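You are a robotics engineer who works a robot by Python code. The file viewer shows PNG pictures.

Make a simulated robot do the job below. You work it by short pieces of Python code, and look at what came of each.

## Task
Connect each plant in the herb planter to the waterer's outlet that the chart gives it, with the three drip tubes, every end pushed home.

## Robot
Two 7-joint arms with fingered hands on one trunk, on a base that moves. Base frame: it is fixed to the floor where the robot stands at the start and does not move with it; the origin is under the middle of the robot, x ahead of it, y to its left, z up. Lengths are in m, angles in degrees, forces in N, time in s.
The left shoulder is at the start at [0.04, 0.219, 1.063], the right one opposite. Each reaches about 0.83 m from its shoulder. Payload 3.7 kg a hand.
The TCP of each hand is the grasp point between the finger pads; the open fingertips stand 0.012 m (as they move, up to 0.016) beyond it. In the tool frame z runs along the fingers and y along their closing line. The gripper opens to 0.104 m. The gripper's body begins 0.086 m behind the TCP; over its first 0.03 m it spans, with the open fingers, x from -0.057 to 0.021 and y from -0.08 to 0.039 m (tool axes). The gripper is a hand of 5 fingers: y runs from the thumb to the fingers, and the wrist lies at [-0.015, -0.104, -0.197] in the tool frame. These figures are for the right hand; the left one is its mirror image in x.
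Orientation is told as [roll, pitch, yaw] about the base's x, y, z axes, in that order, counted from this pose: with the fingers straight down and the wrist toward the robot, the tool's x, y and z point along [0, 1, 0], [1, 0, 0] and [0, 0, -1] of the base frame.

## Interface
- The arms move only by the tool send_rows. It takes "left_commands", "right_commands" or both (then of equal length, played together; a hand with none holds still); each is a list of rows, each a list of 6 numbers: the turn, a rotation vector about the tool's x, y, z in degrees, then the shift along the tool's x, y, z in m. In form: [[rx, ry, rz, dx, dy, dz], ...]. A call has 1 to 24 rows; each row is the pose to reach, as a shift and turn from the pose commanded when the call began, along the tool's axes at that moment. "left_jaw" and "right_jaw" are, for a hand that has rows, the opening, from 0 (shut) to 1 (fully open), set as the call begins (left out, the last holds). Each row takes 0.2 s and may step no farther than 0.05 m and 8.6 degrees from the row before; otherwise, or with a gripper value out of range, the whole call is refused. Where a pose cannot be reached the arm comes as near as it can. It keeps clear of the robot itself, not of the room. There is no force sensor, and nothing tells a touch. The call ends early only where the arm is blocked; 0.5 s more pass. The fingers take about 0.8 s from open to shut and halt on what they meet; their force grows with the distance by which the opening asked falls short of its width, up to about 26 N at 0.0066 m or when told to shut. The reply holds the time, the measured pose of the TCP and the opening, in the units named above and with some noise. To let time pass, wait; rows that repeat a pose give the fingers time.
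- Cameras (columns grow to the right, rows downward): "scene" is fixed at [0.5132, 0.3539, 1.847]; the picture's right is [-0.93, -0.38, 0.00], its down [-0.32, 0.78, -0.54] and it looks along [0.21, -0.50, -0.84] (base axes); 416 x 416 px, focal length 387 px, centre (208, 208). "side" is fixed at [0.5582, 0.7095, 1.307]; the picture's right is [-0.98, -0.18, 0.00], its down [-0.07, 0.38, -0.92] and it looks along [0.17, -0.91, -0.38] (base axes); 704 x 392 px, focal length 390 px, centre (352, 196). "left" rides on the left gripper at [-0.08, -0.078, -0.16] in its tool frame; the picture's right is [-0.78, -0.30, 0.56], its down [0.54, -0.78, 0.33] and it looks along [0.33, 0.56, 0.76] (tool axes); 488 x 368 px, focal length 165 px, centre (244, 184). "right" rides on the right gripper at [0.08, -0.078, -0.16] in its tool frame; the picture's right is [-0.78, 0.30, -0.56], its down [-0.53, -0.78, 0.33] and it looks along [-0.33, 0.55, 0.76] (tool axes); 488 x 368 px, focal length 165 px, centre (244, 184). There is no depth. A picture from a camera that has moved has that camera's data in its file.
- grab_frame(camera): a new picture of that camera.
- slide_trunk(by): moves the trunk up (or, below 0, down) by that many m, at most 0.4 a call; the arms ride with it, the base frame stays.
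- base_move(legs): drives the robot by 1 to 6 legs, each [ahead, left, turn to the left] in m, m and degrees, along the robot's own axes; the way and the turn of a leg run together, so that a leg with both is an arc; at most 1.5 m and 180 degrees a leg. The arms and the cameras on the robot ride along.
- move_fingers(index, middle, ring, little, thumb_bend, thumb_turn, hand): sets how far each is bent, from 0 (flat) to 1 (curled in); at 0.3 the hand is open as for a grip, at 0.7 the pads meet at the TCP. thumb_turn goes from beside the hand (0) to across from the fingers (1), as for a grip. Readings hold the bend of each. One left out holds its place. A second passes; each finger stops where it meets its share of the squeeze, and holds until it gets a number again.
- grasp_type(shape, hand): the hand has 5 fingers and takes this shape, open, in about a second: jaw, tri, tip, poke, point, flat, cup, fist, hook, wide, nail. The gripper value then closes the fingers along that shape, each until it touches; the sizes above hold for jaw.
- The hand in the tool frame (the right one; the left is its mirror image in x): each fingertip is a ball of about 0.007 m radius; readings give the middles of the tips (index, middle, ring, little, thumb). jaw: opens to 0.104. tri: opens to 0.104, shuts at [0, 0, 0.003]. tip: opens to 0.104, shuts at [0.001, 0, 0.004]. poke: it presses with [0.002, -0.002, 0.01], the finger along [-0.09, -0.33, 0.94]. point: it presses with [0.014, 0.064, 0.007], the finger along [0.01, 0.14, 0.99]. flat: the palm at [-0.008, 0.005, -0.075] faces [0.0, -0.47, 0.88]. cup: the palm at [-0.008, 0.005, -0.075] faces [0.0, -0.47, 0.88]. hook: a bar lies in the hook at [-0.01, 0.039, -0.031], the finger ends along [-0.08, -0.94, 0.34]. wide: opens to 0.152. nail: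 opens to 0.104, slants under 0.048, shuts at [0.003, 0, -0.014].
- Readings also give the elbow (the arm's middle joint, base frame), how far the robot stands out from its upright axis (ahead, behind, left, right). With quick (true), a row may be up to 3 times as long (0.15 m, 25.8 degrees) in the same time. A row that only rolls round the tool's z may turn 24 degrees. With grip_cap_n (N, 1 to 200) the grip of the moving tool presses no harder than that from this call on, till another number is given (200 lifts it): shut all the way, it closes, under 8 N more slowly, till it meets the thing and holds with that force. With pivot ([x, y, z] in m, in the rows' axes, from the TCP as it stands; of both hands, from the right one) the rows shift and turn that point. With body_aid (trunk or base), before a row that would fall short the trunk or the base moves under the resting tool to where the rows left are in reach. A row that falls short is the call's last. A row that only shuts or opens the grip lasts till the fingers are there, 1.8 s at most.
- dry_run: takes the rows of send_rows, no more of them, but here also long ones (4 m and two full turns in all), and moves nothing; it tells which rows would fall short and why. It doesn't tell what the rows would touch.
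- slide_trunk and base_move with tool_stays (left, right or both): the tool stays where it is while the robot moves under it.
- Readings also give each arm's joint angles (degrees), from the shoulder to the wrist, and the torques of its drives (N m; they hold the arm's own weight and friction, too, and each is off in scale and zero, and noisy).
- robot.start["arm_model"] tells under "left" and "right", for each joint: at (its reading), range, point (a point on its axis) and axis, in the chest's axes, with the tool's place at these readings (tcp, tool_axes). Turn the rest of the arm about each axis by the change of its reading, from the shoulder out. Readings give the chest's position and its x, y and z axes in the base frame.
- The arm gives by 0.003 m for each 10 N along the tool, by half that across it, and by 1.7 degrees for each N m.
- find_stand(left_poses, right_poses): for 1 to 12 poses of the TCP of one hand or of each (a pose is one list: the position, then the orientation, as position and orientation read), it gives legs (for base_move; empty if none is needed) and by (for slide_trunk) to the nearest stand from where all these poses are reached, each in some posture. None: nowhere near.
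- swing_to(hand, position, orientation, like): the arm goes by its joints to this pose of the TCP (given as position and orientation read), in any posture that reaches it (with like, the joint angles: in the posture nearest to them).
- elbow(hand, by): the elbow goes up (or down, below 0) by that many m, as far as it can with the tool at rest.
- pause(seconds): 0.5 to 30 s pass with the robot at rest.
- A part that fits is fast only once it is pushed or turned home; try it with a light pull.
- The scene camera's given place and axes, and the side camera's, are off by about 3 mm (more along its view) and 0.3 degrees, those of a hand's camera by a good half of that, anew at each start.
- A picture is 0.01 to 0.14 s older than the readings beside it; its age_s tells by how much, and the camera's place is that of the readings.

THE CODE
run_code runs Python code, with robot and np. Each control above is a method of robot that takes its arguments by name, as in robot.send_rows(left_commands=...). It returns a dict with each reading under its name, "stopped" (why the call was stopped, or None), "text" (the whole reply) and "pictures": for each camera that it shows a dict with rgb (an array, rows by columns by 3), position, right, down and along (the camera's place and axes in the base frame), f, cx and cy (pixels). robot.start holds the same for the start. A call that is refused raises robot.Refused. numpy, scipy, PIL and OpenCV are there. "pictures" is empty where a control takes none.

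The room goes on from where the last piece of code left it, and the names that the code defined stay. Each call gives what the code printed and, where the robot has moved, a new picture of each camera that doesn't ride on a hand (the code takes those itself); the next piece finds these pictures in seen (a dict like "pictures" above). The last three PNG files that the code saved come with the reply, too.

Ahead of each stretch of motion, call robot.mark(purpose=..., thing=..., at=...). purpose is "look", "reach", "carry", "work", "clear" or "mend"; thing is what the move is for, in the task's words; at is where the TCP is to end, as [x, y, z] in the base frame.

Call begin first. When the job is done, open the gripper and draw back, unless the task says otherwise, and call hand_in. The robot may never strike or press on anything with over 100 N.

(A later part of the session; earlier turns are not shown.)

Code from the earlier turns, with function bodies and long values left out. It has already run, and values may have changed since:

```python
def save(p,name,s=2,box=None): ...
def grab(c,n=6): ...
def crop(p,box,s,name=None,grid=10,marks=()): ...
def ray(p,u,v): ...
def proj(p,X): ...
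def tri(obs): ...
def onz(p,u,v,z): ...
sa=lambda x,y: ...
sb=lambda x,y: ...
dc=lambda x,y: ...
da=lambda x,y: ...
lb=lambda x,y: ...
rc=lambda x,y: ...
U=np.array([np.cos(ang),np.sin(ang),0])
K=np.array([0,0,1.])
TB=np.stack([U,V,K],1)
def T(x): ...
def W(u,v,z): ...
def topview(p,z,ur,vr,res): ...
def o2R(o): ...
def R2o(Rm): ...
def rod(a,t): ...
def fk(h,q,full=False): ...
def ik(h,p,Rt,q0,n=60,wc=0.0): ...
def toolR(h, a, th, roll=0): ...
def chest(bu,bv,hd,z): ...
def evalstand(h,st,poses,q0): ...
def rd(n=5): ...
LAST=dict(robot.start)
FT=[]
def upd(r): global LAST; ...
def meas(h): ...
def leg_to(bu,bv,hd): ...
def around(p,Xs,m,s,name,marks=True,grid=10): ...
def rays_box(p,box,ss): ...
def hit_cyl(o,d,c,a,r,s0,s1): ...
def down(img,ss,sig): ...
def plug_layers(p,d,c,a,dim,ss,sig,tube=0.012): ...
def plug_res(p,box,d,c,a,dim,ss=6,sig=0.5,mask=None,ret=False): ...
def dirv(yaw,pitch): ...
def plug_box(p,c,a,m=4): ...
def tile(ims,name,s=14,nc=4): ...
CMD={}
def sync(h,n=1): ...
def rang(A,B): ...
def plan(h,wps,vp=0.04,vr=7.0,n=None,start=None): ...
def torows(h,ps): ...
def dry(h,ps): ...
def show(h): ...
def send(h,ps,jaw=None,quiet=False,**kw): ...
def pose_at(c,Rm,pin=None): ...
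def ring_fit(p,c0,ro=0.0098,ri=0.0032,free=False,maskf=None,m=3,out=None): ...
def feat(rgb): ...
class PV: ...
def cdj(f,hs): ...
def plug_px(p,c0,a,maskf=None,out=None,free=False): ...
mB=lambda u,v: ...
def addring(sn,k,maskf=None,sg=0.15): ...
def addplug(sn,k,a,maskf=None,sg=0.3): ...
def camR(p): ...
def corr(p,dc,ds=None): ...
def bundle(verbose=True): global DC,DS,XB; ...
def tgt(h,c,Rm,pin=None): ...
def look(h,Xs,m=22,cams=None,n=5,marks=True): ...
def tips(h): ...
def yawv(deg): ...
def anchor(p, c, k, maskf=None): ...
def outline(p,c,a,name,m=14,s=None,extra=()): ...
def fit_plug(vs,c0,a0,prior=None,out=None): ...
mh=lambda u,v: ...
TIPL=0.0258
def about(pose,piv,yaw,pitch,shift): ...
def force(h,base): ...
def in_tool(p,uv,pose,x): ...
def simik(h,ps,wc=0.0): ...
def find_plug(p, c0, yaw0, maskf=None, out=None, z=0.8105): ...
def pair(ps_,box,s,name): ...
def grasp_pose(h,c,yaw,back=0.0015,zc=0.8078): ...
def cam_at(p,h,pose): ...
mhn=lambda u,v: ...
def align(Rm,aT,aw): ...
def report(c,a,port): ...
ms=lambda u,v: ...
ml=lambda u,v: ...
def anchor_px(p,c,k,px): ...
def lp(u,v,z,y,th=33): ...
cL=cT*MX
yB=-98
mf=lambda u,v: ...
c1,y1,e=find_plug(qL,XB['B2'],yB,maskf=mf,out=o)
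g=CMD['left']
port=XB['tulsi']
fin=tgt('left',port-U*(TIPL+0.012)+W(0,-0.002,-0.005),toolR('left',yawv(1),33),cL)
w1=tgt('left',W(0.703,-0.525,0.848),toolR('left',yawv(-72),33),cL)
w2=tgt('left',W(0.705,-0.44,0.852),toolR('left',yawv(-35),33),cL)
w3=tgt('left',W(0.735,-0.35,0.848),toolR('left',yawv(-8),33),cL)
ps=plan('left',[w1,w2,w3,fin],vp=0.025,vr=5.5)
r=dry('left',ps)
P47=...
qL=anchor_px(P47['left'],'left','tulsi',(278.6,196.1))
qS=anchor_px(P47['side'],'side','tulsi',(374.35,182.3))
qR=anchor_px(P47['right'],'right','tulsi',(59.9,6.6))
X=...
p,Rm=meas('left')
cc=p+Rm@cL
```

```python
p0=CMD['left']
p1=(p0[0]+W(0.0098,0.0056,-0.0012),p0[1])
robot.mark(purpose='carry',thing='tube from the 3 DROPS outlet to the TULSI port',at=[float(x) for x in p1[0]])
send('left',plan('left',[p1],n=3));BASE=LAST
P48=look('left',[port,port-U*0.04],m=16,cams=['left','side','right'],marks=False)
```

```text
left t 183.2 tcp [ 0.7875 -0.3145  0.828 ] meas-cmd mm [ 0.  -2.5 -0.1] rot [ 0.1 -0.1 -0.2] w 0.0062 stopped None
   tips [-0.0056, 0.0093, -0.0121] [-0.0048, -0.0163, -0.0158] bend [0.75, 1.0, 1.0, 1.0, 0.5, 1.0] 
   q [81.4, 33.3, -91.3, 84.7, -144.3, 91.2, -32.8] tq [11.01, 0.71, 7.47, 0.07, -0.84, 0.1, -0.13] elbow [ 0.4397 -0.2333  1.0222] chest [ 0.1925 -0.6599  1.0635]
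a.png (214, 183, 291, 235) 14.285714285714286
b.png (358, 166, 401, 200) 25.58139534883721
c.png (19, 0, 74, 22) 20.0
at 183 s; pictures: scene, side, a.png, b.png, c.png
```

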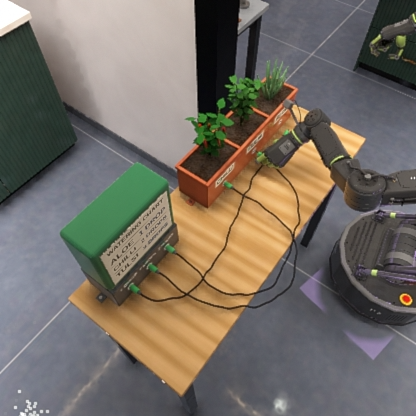

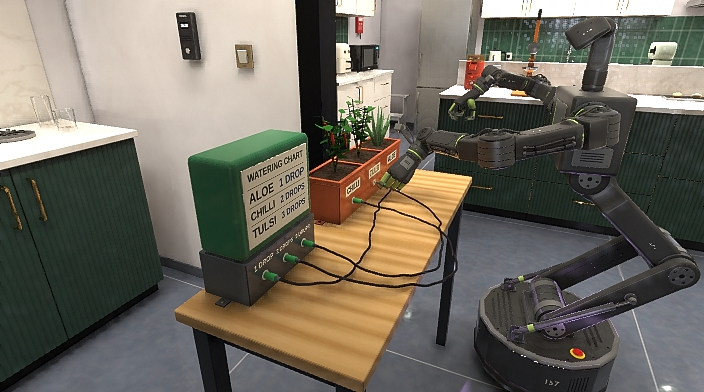

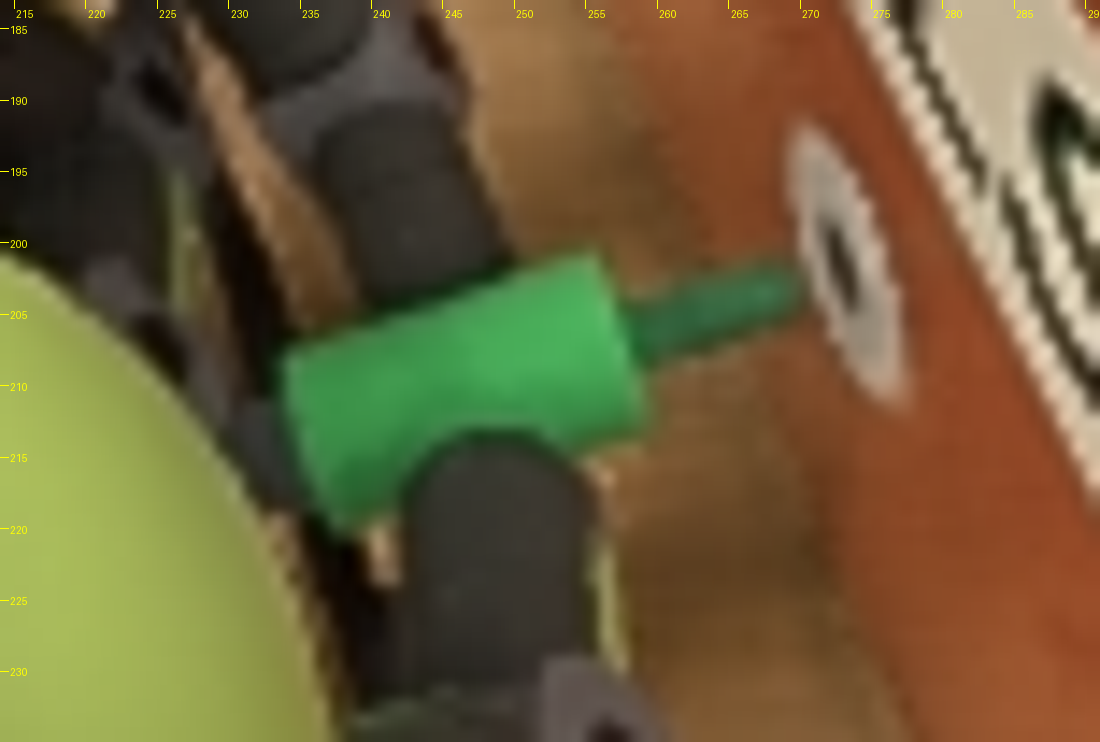

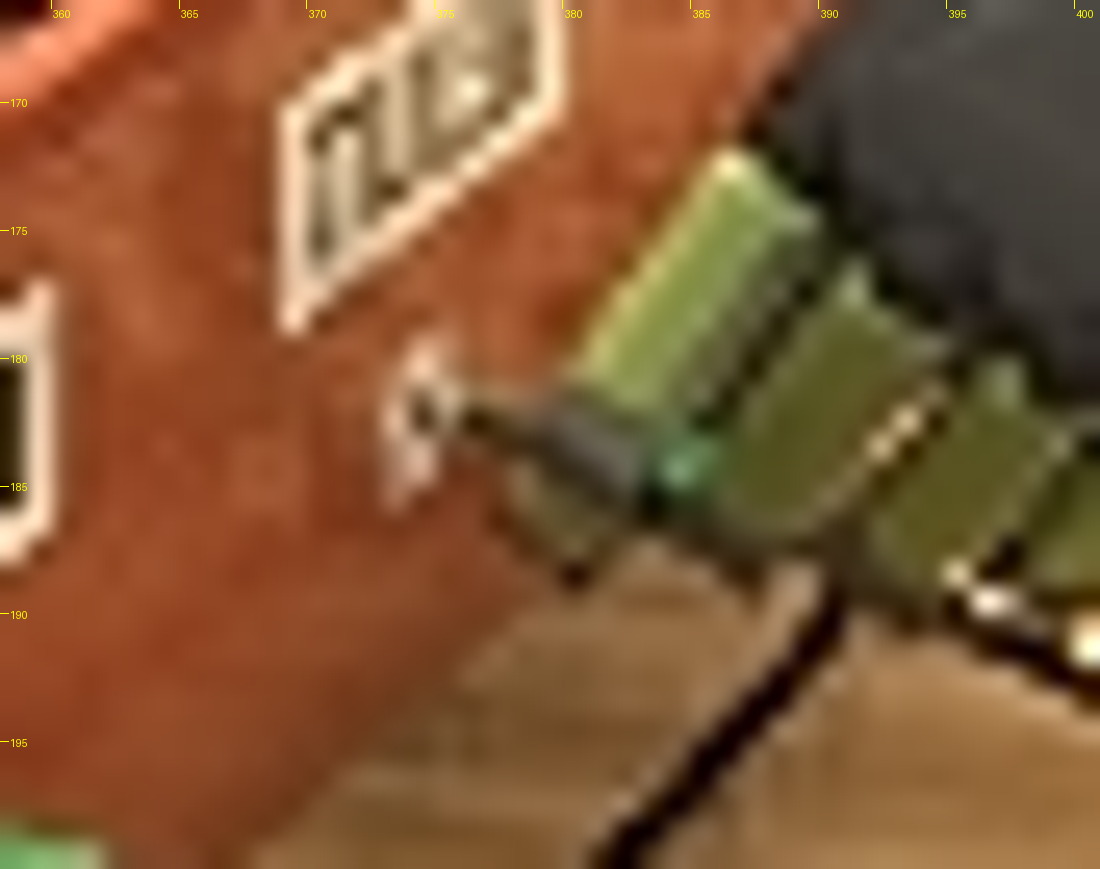

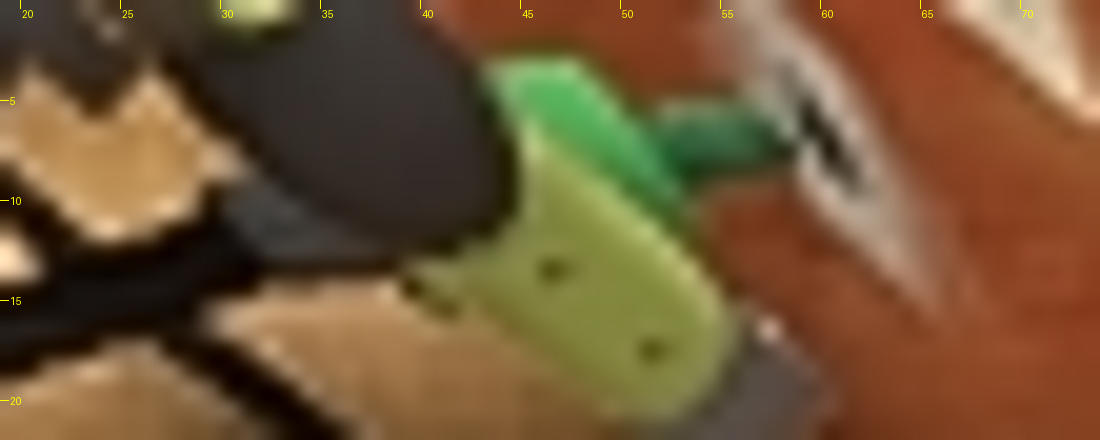

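```python
qL=anchor_px(P48['left'],'left','tulsi',(273.0,201.6))
qS=anchor_px(P48['side'],'side','tulsi',(374.35,182.3))
qR=anchor_px(P48['right'],'right','tulsi',(59.9,6.6))
for nm,obs in [('L+S',[(qL,269.9,202.9),(qS,375.7,182.1)]),('L+R',[(qL,269.9,202.9),(qR,57.5,6.6)]),('all',[(qL,269.9,202.9),(qS,375.7,182.1),(qR,57.5,6.6)])]:
    X,e=tri(obs);print(nm,np.round((X-port)@TB*1e3,1),e)
for pit in (0,6,12):
    for yw in (-4,0,4):
        a=dirv(np.radians(yw),np.radians(pit));print(pit,yw,np.round(proj(qL,X-a*0.0128),1),np.round(proj(qL,X-a*0.0388),1),np.round(proj(qR,X-a*0.0128),1),np.round(proj(qS,X-a*0.0388),1))
p,Rm=meas('left');cc=p+Rm@cL;print('centre by kinematics',np.round((cc-port)@TB*1e3,1))
a=dirv(np.radians(-2),np.radians(8))
outline(qR,X-a*TIPL,a,'a.png');outline(qL,X-a*TIPL,a,'b.png');outline(qS,X-a*TIPL,a,'c.png')
```

```text
L+S [-4.3 -1.1  1.1] [array([-0.14,  0.1 ]), array([-0.05, -0.02])]
L+R [-4.2 -0.4  0.2] [array([-0.36, -0.02]), array([0.25, 0.03])]
all [-4.4 -1.   0.9] [array([-0.35,  0.19]), array([-0.01,  0.06]), array([ 0.16, -0.18])]
0 -4 [258.  205.6] [233.9 210.9] [50.1  6.2] [386.2 184.1]
0 0 [258.2 206.4] [234.5 213.2] [50.5  6.5] [386.5 183.9]
0 4 [258.5 207.1] [235.3 215.5] [50.9  6.8] [386.8 183.6]
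6 -4 [258.  206.2] [234.5 212.5] [50.5  7.1] [386.1 185.3]
6 0 [258.2 206.9] [235.  214.8] [50.9  7.4] [386.4 185. ]
6 4 [258.5 207.6] [235.8 217. ] [51.3  7.7] [386.7 184.8]
12 -4 [258.1 206.7] [235.4 214. ] [51.   7.9] [385.9 186.4]
12 0 [258.4 207.4] [235.9 216.2] [51.3  8.2] [386.2 186.1]
12 4 [258.7 208.1] [236.6 218.4] [51.7  8.5] [386.5 185.9]
centre by kinematics [-27.5   1.7  -7.7]
at 183 s; pictures: a.png, b.png, c.png
```

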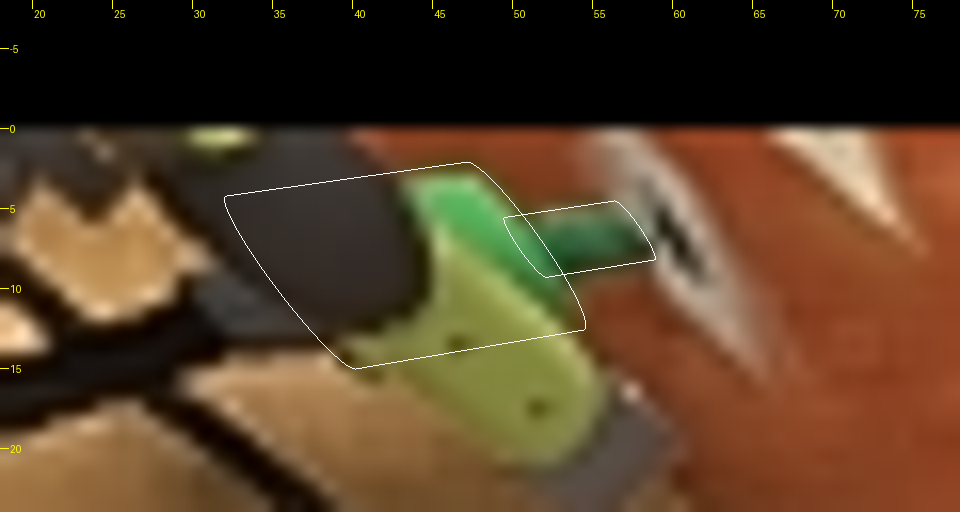

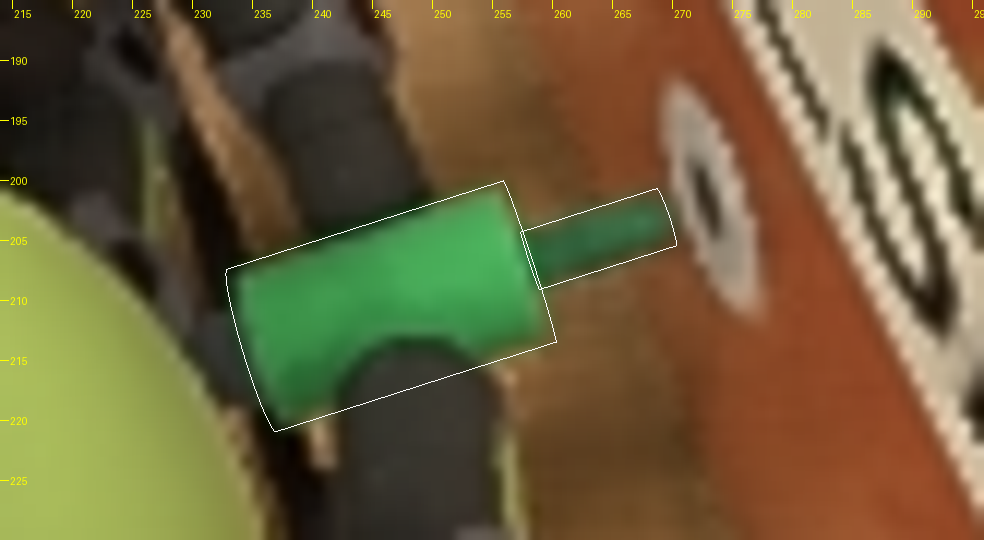

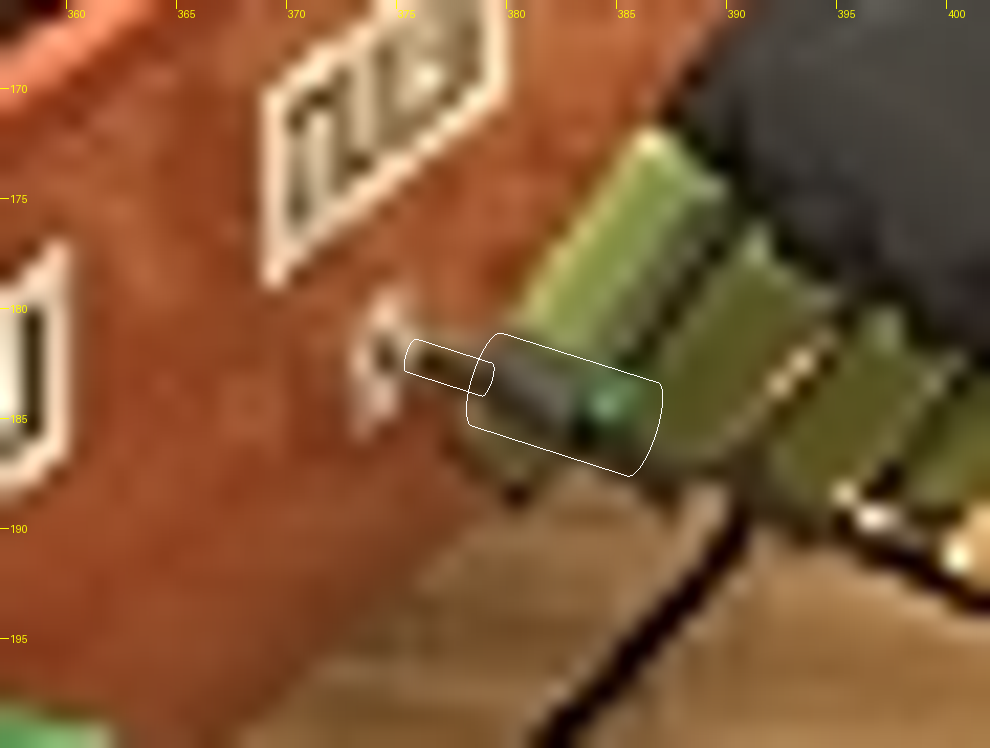

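```python
p0=CMD['left']
rows=[W(0.002,0.0008,-0.0003),W(0.0045,0.0008,-0.0003),W(0.0065,0.0007,0.0),W(0.0082,0.0002,0.0016),W(0.0095,-0.0003,0.0033)]
ps=[(p0[0]+d,p0[1]) for d in rows]
robot.mark(purpose='work',thing='drip tube end into the TULSI port',at=[float(x) for x in ps[-1][0]+U*0.012])
send('left',ps);print(force('left',BASE))
P49=look('left',[port,port-U*0.04],m=16,cams=['left','side','right'],marks=False)
```

```text
left t 184.6 tcp [ 0.7958 -0.3131  0.8304] meas-cmd mm [-1.2 -0.8 -1. ] rot [ 0.2 -0.3 -0.3] w 0.006 stopped None
   tips [-0.0028, 0.0082, -0.0134] [-0.0034, -0.0154, -0.0144] bend [0.75, 1.0, 1.0, 1.0, 0.5, 1.0] 
   q [81.8, 32.0, -91.1, 82.1, -144.1, 90.3, -33.9] tq [12.35, 0.65, 8.06, -0.27, -1.09, 0.06, -0.01] elbow [ 0.4433 -0.2413  1.0207] chest [ 0.1921 -0.6598  1.0635]
[0.5 0.2 1.5]
a.png (206, 186, 283, 238) 14.285714285714286
b.png (358, 166, 401, 200) 25.58139534883721
c.png (19, 0, 74, 22) 20.0
at 185 s; pictures: scene, side, a.png, b.png, c.png
```

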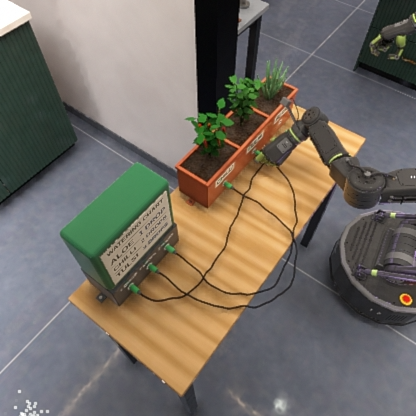

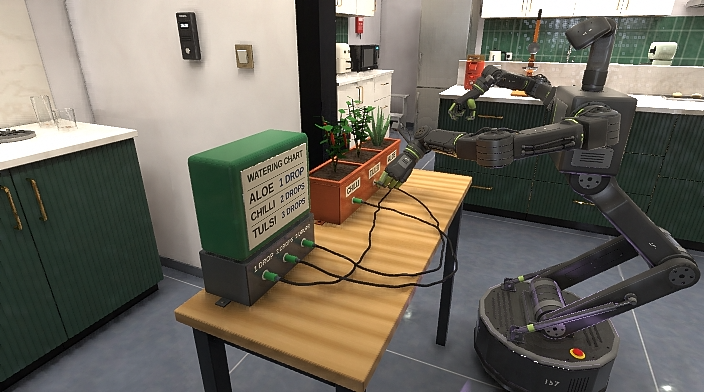

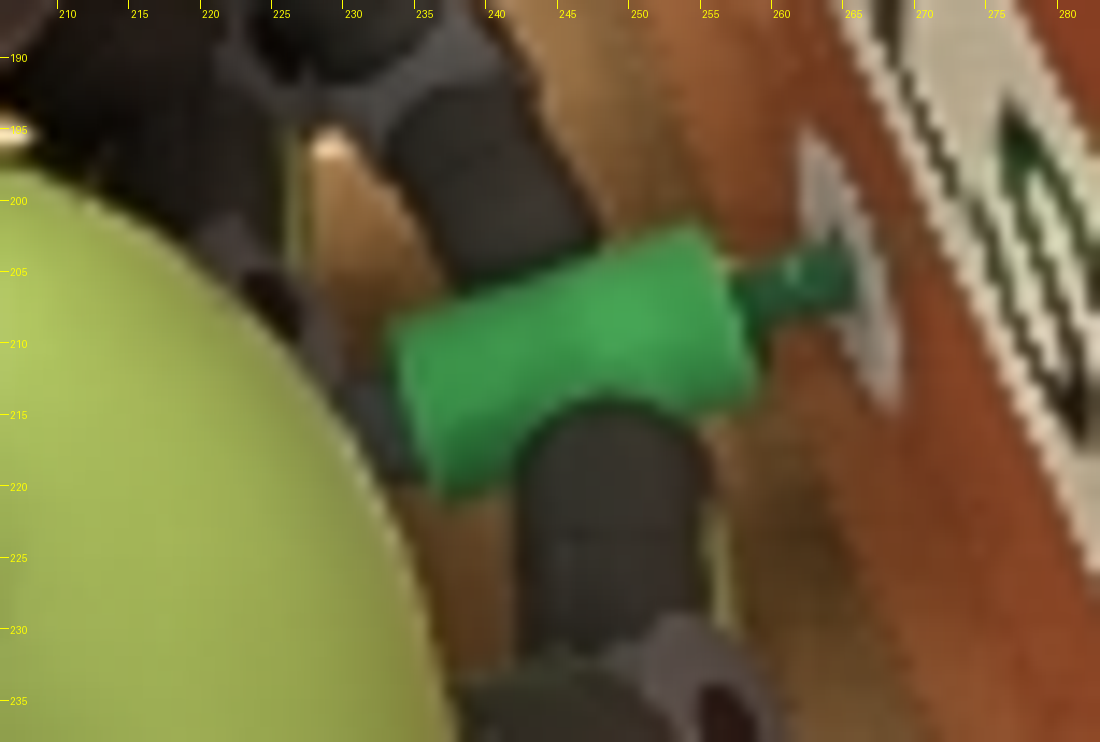

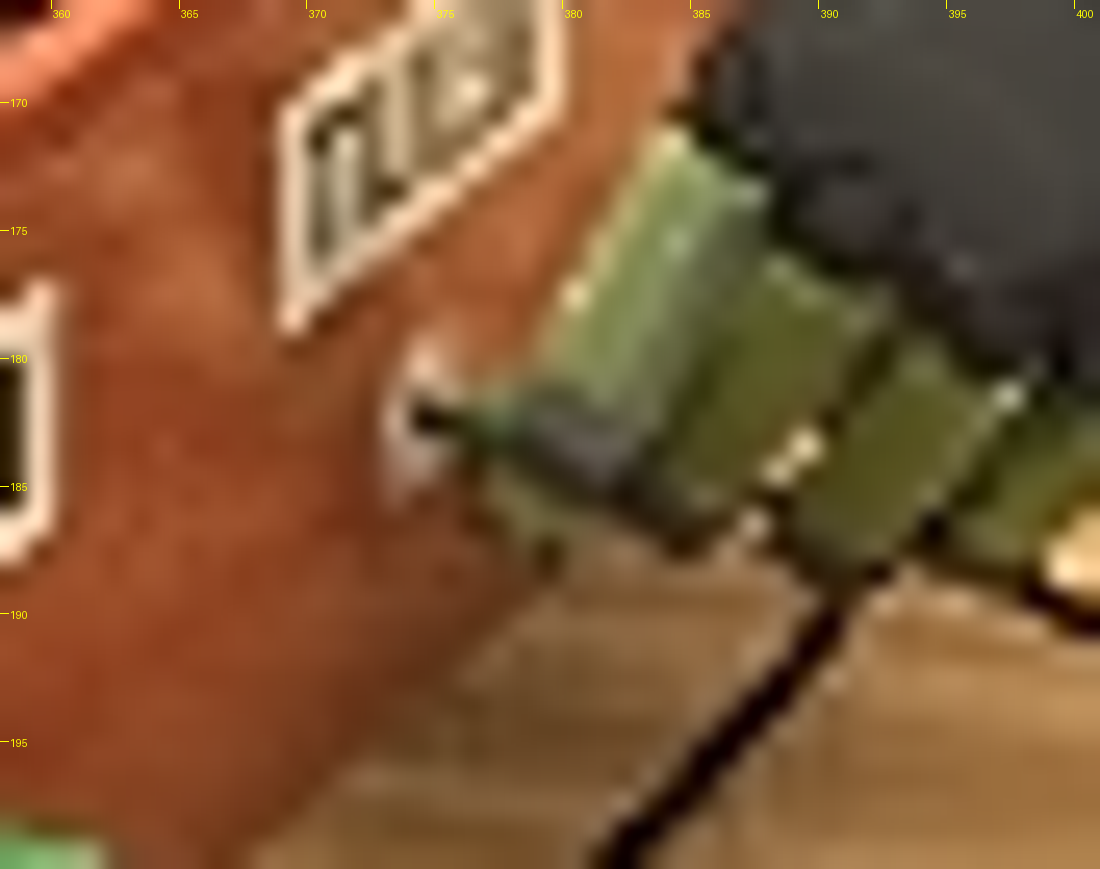

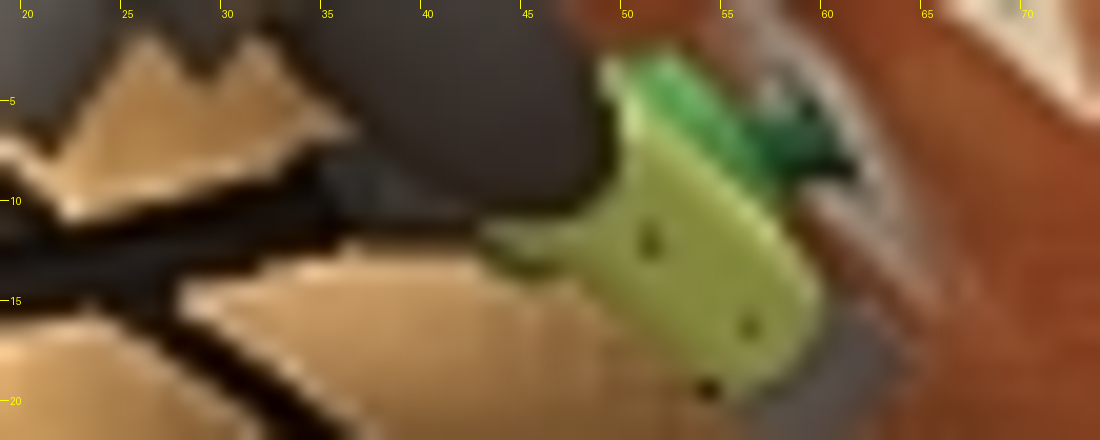

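```python
pH=CMD['left']
ps=[(pH[0]+d,pH[1]) for d in (W(0.002,0,0.0006),W(0.005,0,0.001),W(0.0085,-0.0003,0.001),W(0.012,-0.0008,0.001),W(0.0155,-0.0013,0.0008),W(0.0185,-0.0018,0.0006),W(0.021,-0.0022,0.0004))]
send('left',ps,grip_cap_n=200);print(force('left',BASE))
P50=look('left',[port,port-U*0.04],m=16,cams=['left','side','right'],marks=False)
```

```text
left t 186.6 tcp [ 0.8088 -0.3129  0.8324] meas-cmd mm [-9.2  1.6  0.6] rot [ 0.01 -0.3   0.1 ] w 0.0059 stopped None
   tips [-0.0027, 0.0086, -0.0135] [-0.0017, -0.0139, -0.0152] bend [0.75, 1.0, 1.0, 1.0, 0.5, 1.0] 
   q [81.9, 29.3, -91.0, 76.7, -143.6, 88.6, -35.4] tq [14.67, -1.21, 10.13, -1.25, -2.77, -2.13, 0.31] elbow [ 0.4508 -0.2551  1.0234] chest [ 0.1877 -0.6602  1.0627]
[15.4  0.7  1.2]
a.png (193, 189, 271, 241) 14.102564102564102
b.png (358, 166, 401, 200) 25.58139534883721
c.png (21, 0, 76, 23) 20.0
at 187 s; pictures: scene, side, a.png, b.png, c.png
```

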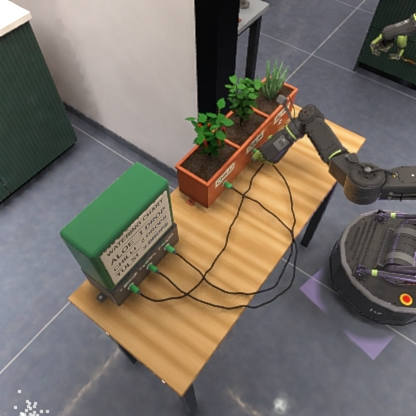

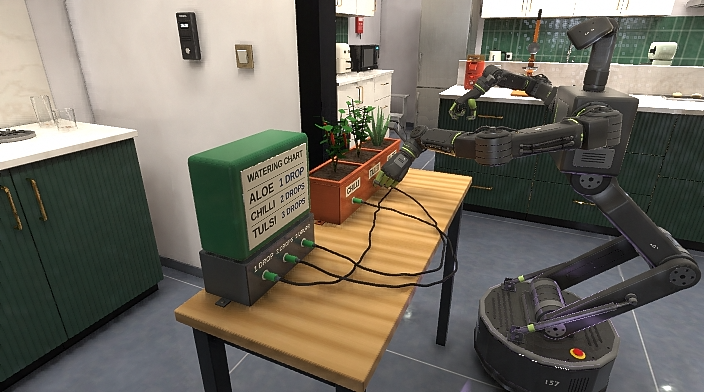

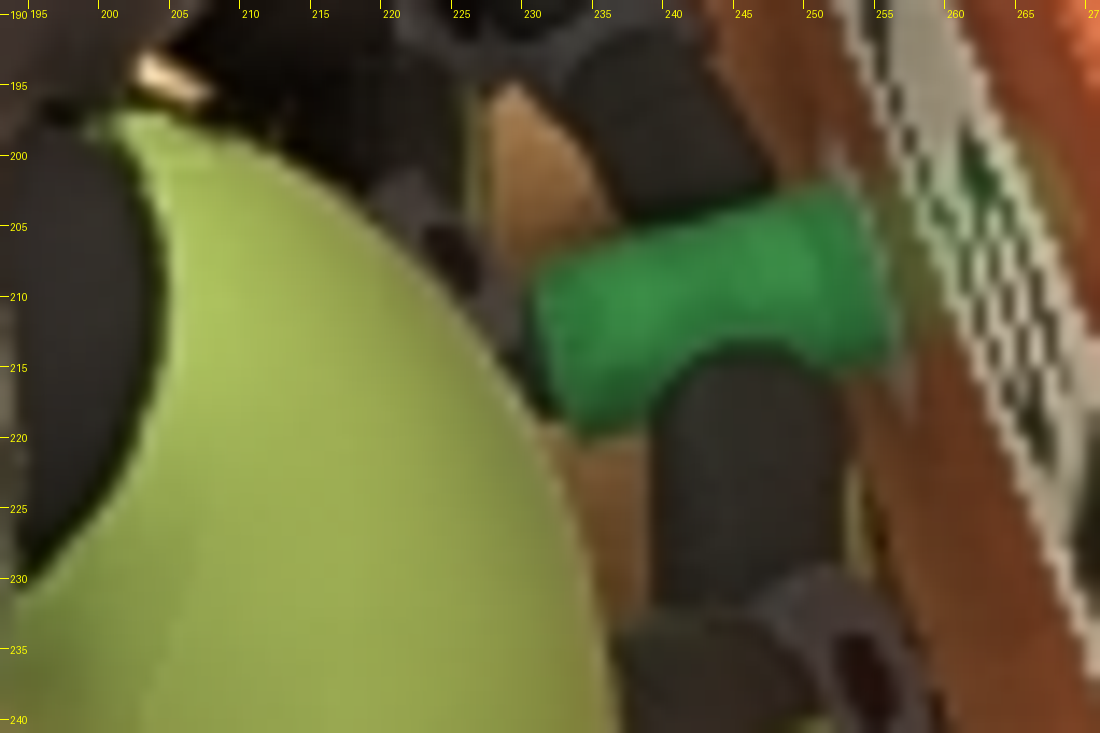

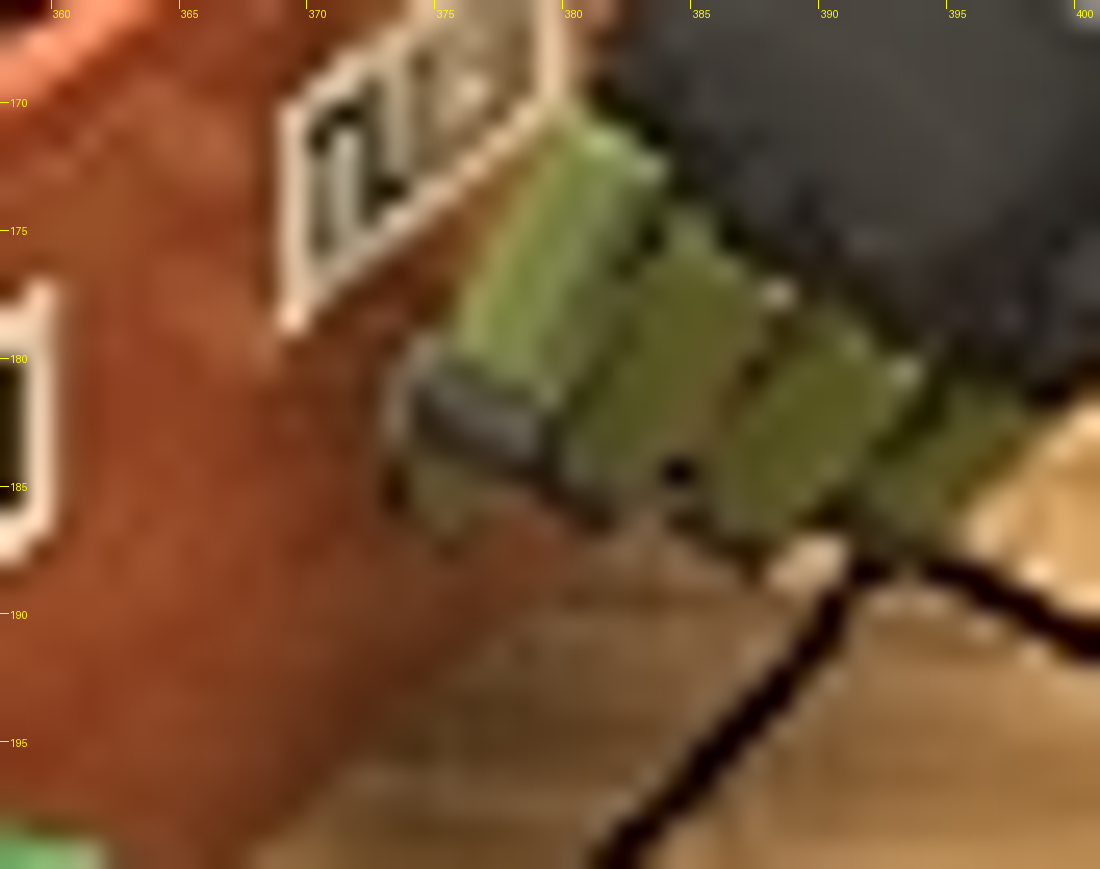

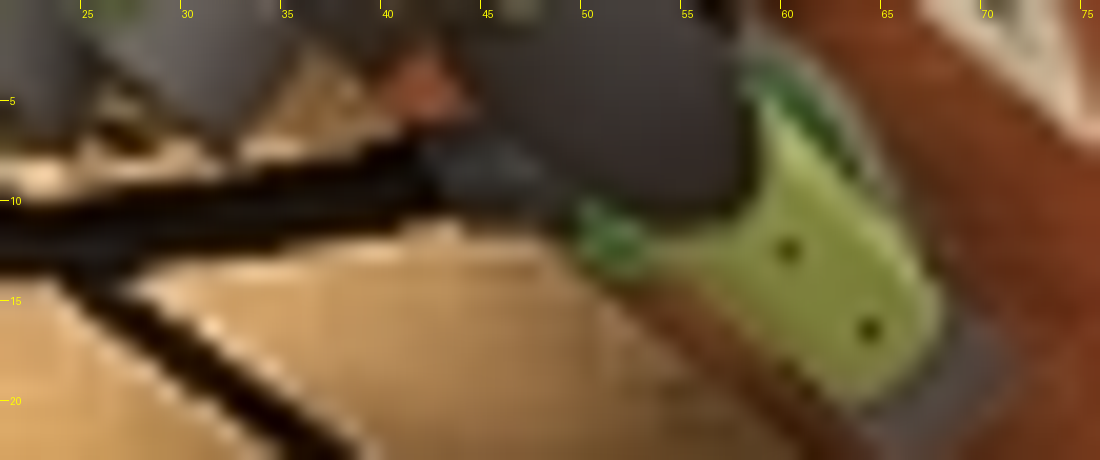

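```python
pF=CMD['left']
robot.mark(purpose='work',thing='light pull on the tube end in the TULSI port',at=[float(x) for x in pF[0]-U*0.014])
ps=[(pF[0]+d,pF[1]) for d in (W(-0.004,0.0005,0.0002),W(-0.008,0.0011,0.0004),W(-0.0115,0.0016,0.0005),W(-0.0142,0.002,0.0005))]
send('left',ps);print(force('left',BASE))
P51=look('left',[port,port-U*0.04],m=16,cams=['left'],marks=False)
pr=grab('right',6);qr=corr(pr,DC['right'])
cA,yA,e=find_plug(qr,XB['A2'],-82);print(T(cA),yA,e)
crop(qr,(0,0,180,140),6,'b.png',grid=10,marks=[proj(qr,cA)])
psc=grab('scene',6);qs=corr(psc,DC['scene'])
around(qs,[cA,XB['aloe'],XB['w1'],XB['chilli'],W(0.5,0,0.8)],20,None,'c.png',grid=10)
```

```text
left t 187.9 tcp [ 0.805  -0.3134  0.8328] meas-cmd mm [ 1.2 -0.8  0.5] rot [ 0.01 -0.4  -0.1 ] w 0.0049 stopped None
   tips [-0.0029, 0.009, -0.0117] [-0.0046, -0.0157, -0.0139] bend [0.75, 1.0, 1.0, 1.0, 0.5, 1.0] 
   q [82.0, 30.9, -90.9, 79.7, -143.8, 89.4, -34.7] tq [11.22, 1.27, 6.83, 0.28, -0.31, 0.64, -0.23] elbow [ 0.4503 -0.2468  1.0255] chest [ 0.1929 -0.6589  1.0632]
[-4.2 -0.4  0.3]
a.png (197, 189, 275, 241) 14.102564102564102
[ 0.7809 -0.4849  0.8107] -82.04891602934286 14.306044960129038
c.png (110, 102, 305, 306) 5.392156862745098
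at 188 s; pictures: scene, side, a.png, b.png, c.png
```

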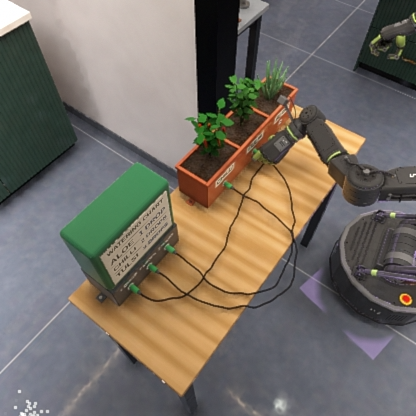

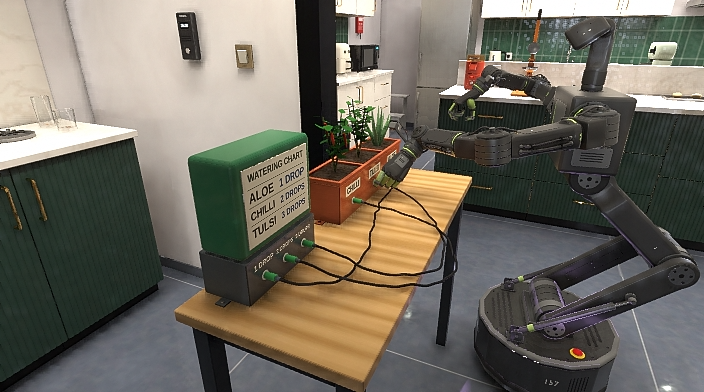

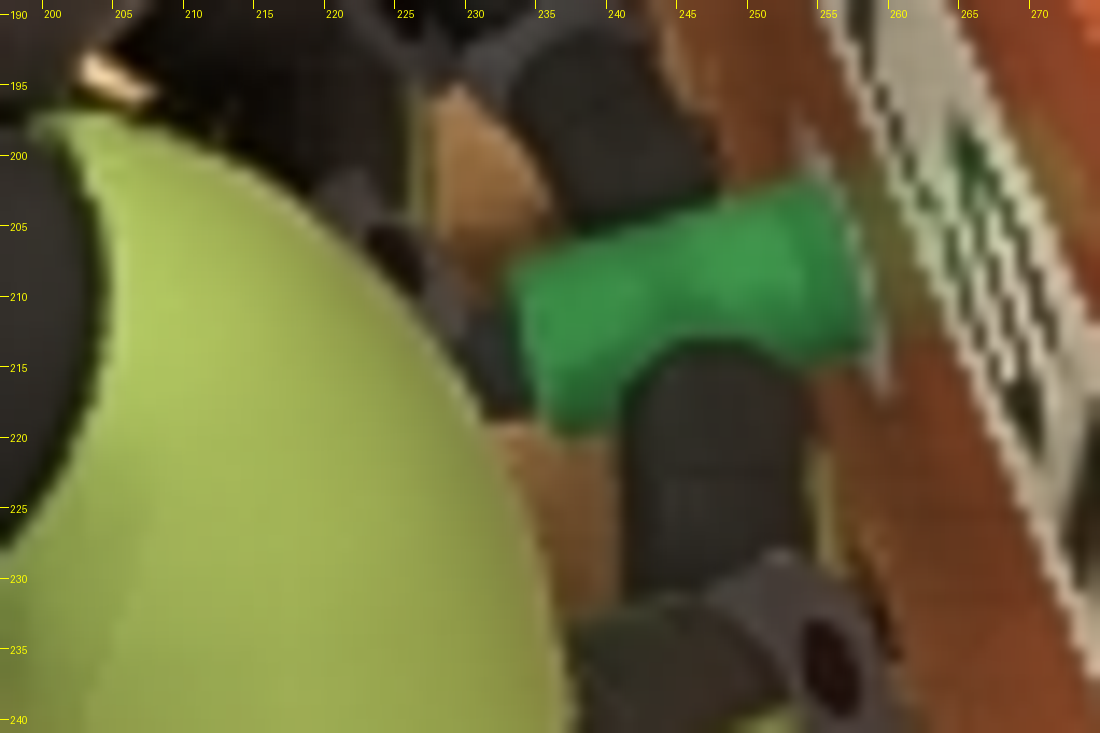

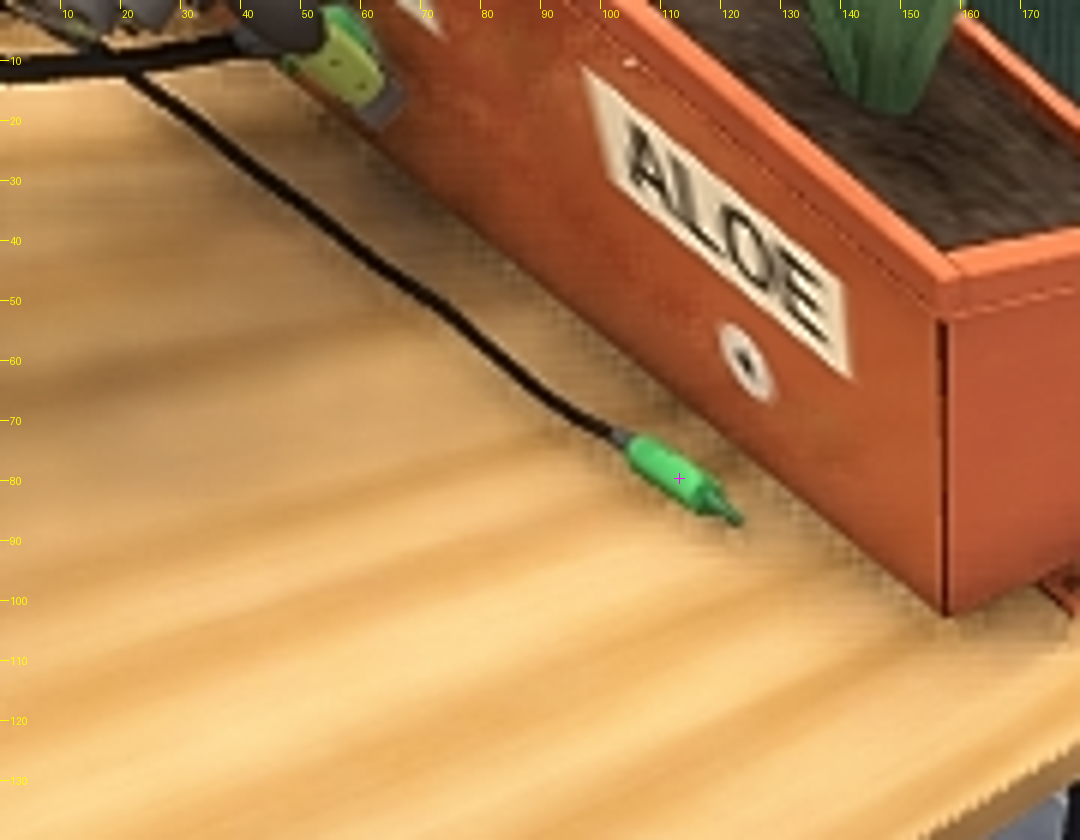

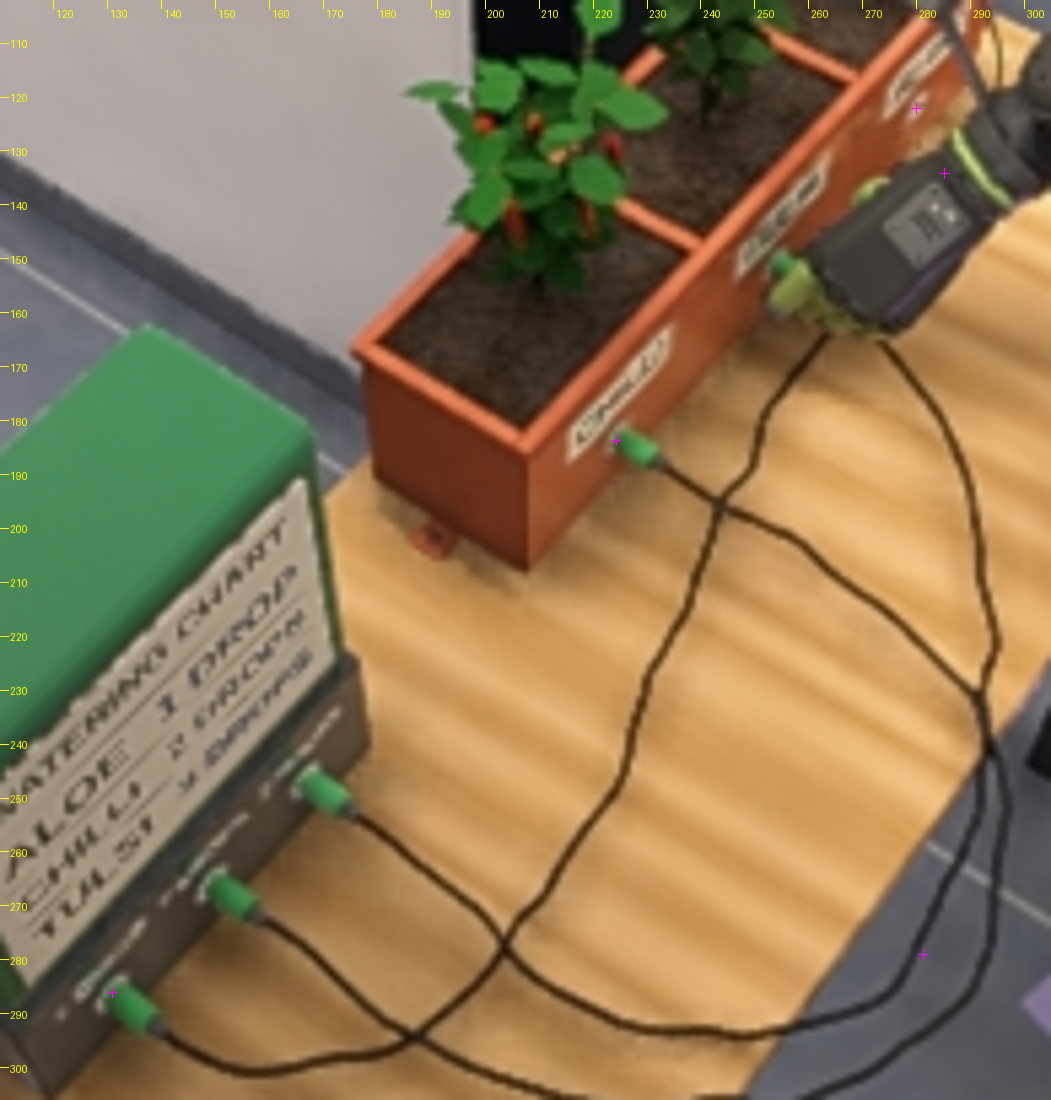

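```python
seenw=set()
for h,sh,b,t,w in FT:
    k=(h,sh,round(w,3))
    if k in seenw or w<0.018: continue
    seenw.add(k);print(h,sh,w,b,t.round(4).tolist())
# planter base edge from the right camera
for px in [(60,21),(100,56),(157,102)]:
    print(T(onz(qr,*px,0.804)))
qa=anchor(pr,'right','aloe')
print(T(find_plug(qa,XB['A2'],-82)[0]))
for px in [(100,55.5),(130,80),(157,102.5)]:
    print(T(onz(qa,*px,0.804)))
crop(qa,(85,35,175,115),12,'a.png',grid=5,marks=[proj(qa,W(0.813,v,0.804)) for v in (-0.42,-0.46,-0.5,-0.54,-0.57)])
```

```text
left jaw 0.1037 [0.3, 0.3, 0.3, 0.3, 0.3, 0.97] [[-0.006, 0.0587, 0.0034], [0.0116, 0.059, 0.0041], [0.0281, 0.0606, 0.0002], [0.043, 0.0572, -0.019], [0.0004, -0.0585, 0.0027]]
right jaw 0.1037 [0.3, 0.3, 0.3, 0.3, 0.3, 0.97] [[0.006, 0.0573, 0.0023], [-0.0108, 0.0588, 0.0045], [-0.0284, 0.0593, -0.0001], [-0.0422, 0.0575, -0.0193], [0.0, -0.0589, 0.0023]]
right tip 0.0978 [0.31, 0.92, 0.94, 0.93, 0.33, 0.97] [[-0.0002, 0.0585, 0.0019], [-0.0089, -0.0027, -0.0456], [-0.0255, -0.0069, -0.0528], [-0.0362, -0.0095, -0.0561], [0.0, -0.0589, 0.0023]]
right tip 0.0291 [0.57, 0.93, 0.95, 0.96, 0.58, 1.0] [[0.0004, 0.0237, 0.0044], [-0.009, -0.0042, -0.0467], [-0.025, -0.0069, -0.0543], [-0.0372, -0.0084, -0.0625], [-0.0005, -0.0234, 0.0028]]
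right tip 0.0238 [0.6, 0.93, 0.95, 0.96, 0.6, 1.0] [[0.0, 0.019, 0.0041], [-0.0096, -0.0039, -0.0467], [-0.0258, -0.0072, -0.0562], [-0.0356, -0.0077, -0.062], [0.0001, -0.0197, 0.0032]]
right tip 0.0218 [0.6, 0.93, 0.95, 0.96, 0.62, 1.0] [[0.0, 0.019, 0.0041], [-0.0096, -0.0039, -0.0467], [-0.0258, -0.0072, -0.0562], [-0.0356, -0.0077, -0.062], [0.0001, -0.0197, 0.0032]]
right tip 0.0463 [0.51, 0.93, 0.95, 0.96, 0.52, 1.0] [[0.0, 0.0306, 0.0042], [-0.0091, -0.0037, -0.0472], [-0.0253, -0.007, -0.0557], [-0.0361, -0.0077, -0.0624], [0.0003, -0.0313, 0.0034]]
right nail 0.0983 [0.31, 0.93, 0.95, 0.96, 0.3, 0.97] [[0.0007, 0.058, 0.003], [-0.0091, -0.0037, -0.0472], [-0.0253, -0.007, -0.0557], [-0.0361, -0.0077, -0.0624], [-0.0003, -0.0589, 0.002]]
right nail 0.0327 [0.71, 0.93, 0.95, 0.96, 0.47, 1.0] [[0.0016, 0.021, -0.0149], [-0.0076, -0.0049, -0.0467], [-0.0247, -0.007, -0.0552], [-0.0364, -0.0079, -0.0615], [0.0016, -0.0249, -0.015]]
right nail 0.0285 [0.7, 0.93, 0.95, 0.96, 0.5, 1.0] [[0.0023, 0.0219, -0.0133], [-0.0095, -0.0044, -0.0471], [-0.0246, -0.0068, -0.0558], [-0.0352, -0.0083, -0.062], [0.0025, -0.0223, -0.0151]]
right nail 0.0283 [0.7, 0.93, 0.95, 0.96, 0.5, 1.0] [[0.0021, 0.0226, -0.0132], [-0.0084, -0.003, -0.047], [-0.0249, -0.0072, -0.0548], [-0.0372, -0.0085, -0.0618], [0.0022, -0.0215, -0.0141]]
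left nail 0.1017 [0.31, 0.9, 0.92, 0.92, 0.3, 0.97] [[0.0001, 0.0565, 0.0032], [0.0088, -0.003, -0.0437], [0.0249, -0.0077, -0.0509], [0.036, -0.0086, -0.0554], [0.0004, -0.0585, 0.0027]]
left nail 0.0289 [0.71, 0.93, 0.95, 0.96, 0.5, 1.0] [[-0.0021, 0.0207, -0.0136], [0.0091, -0.0042, -0.0467], [0.0249, -0.0059, -0.0544], [0.0355, -0.0081, -0.0612], [-0.0023, -0.0217, -0.0153]]
left nail 0.0193 [0.73, 0.94, 0.95, 0.96, 0.5, 1.0] [[-0.0032, 0.0152, -0.0134], [0.0092, -0.0032, -0.0488], [0.0249, -0.0059, -0.0544], [0.0355, -0.0081, -0.0612], [-0.0017, -0.017, -0.0149]]
left nail 0.0254 [0.71, 0.99, 1.0, 1.0, 0.5, 1.0] [[-0.0029, 0.0204, -0.0133], [0.0087, -0.0045, -0.0562], [0.025, -0.0061, -0.0631], [0.0364, -0.0058, -0.069], [-0.0004, -0.0207, -0.0145]]
[ 0.818  -0.2856  0.804 ]
[ 0.8141 -0.4053  0.804 ]
[ 0.8176 -0.5715  0.804 ]
right ring px [124.38  60.49] shift mm [ 0.  -1.8  0.1] rms 12.3
[ 0.781  -0.4865  0.8107]
[ 0.8154 -0.4055  0.804 ]
[ 0.8166 -0.4927  0.804 ]
[ 0.8166 -0.5744  0.804 ]
at 188 s; pictures: a.png
```

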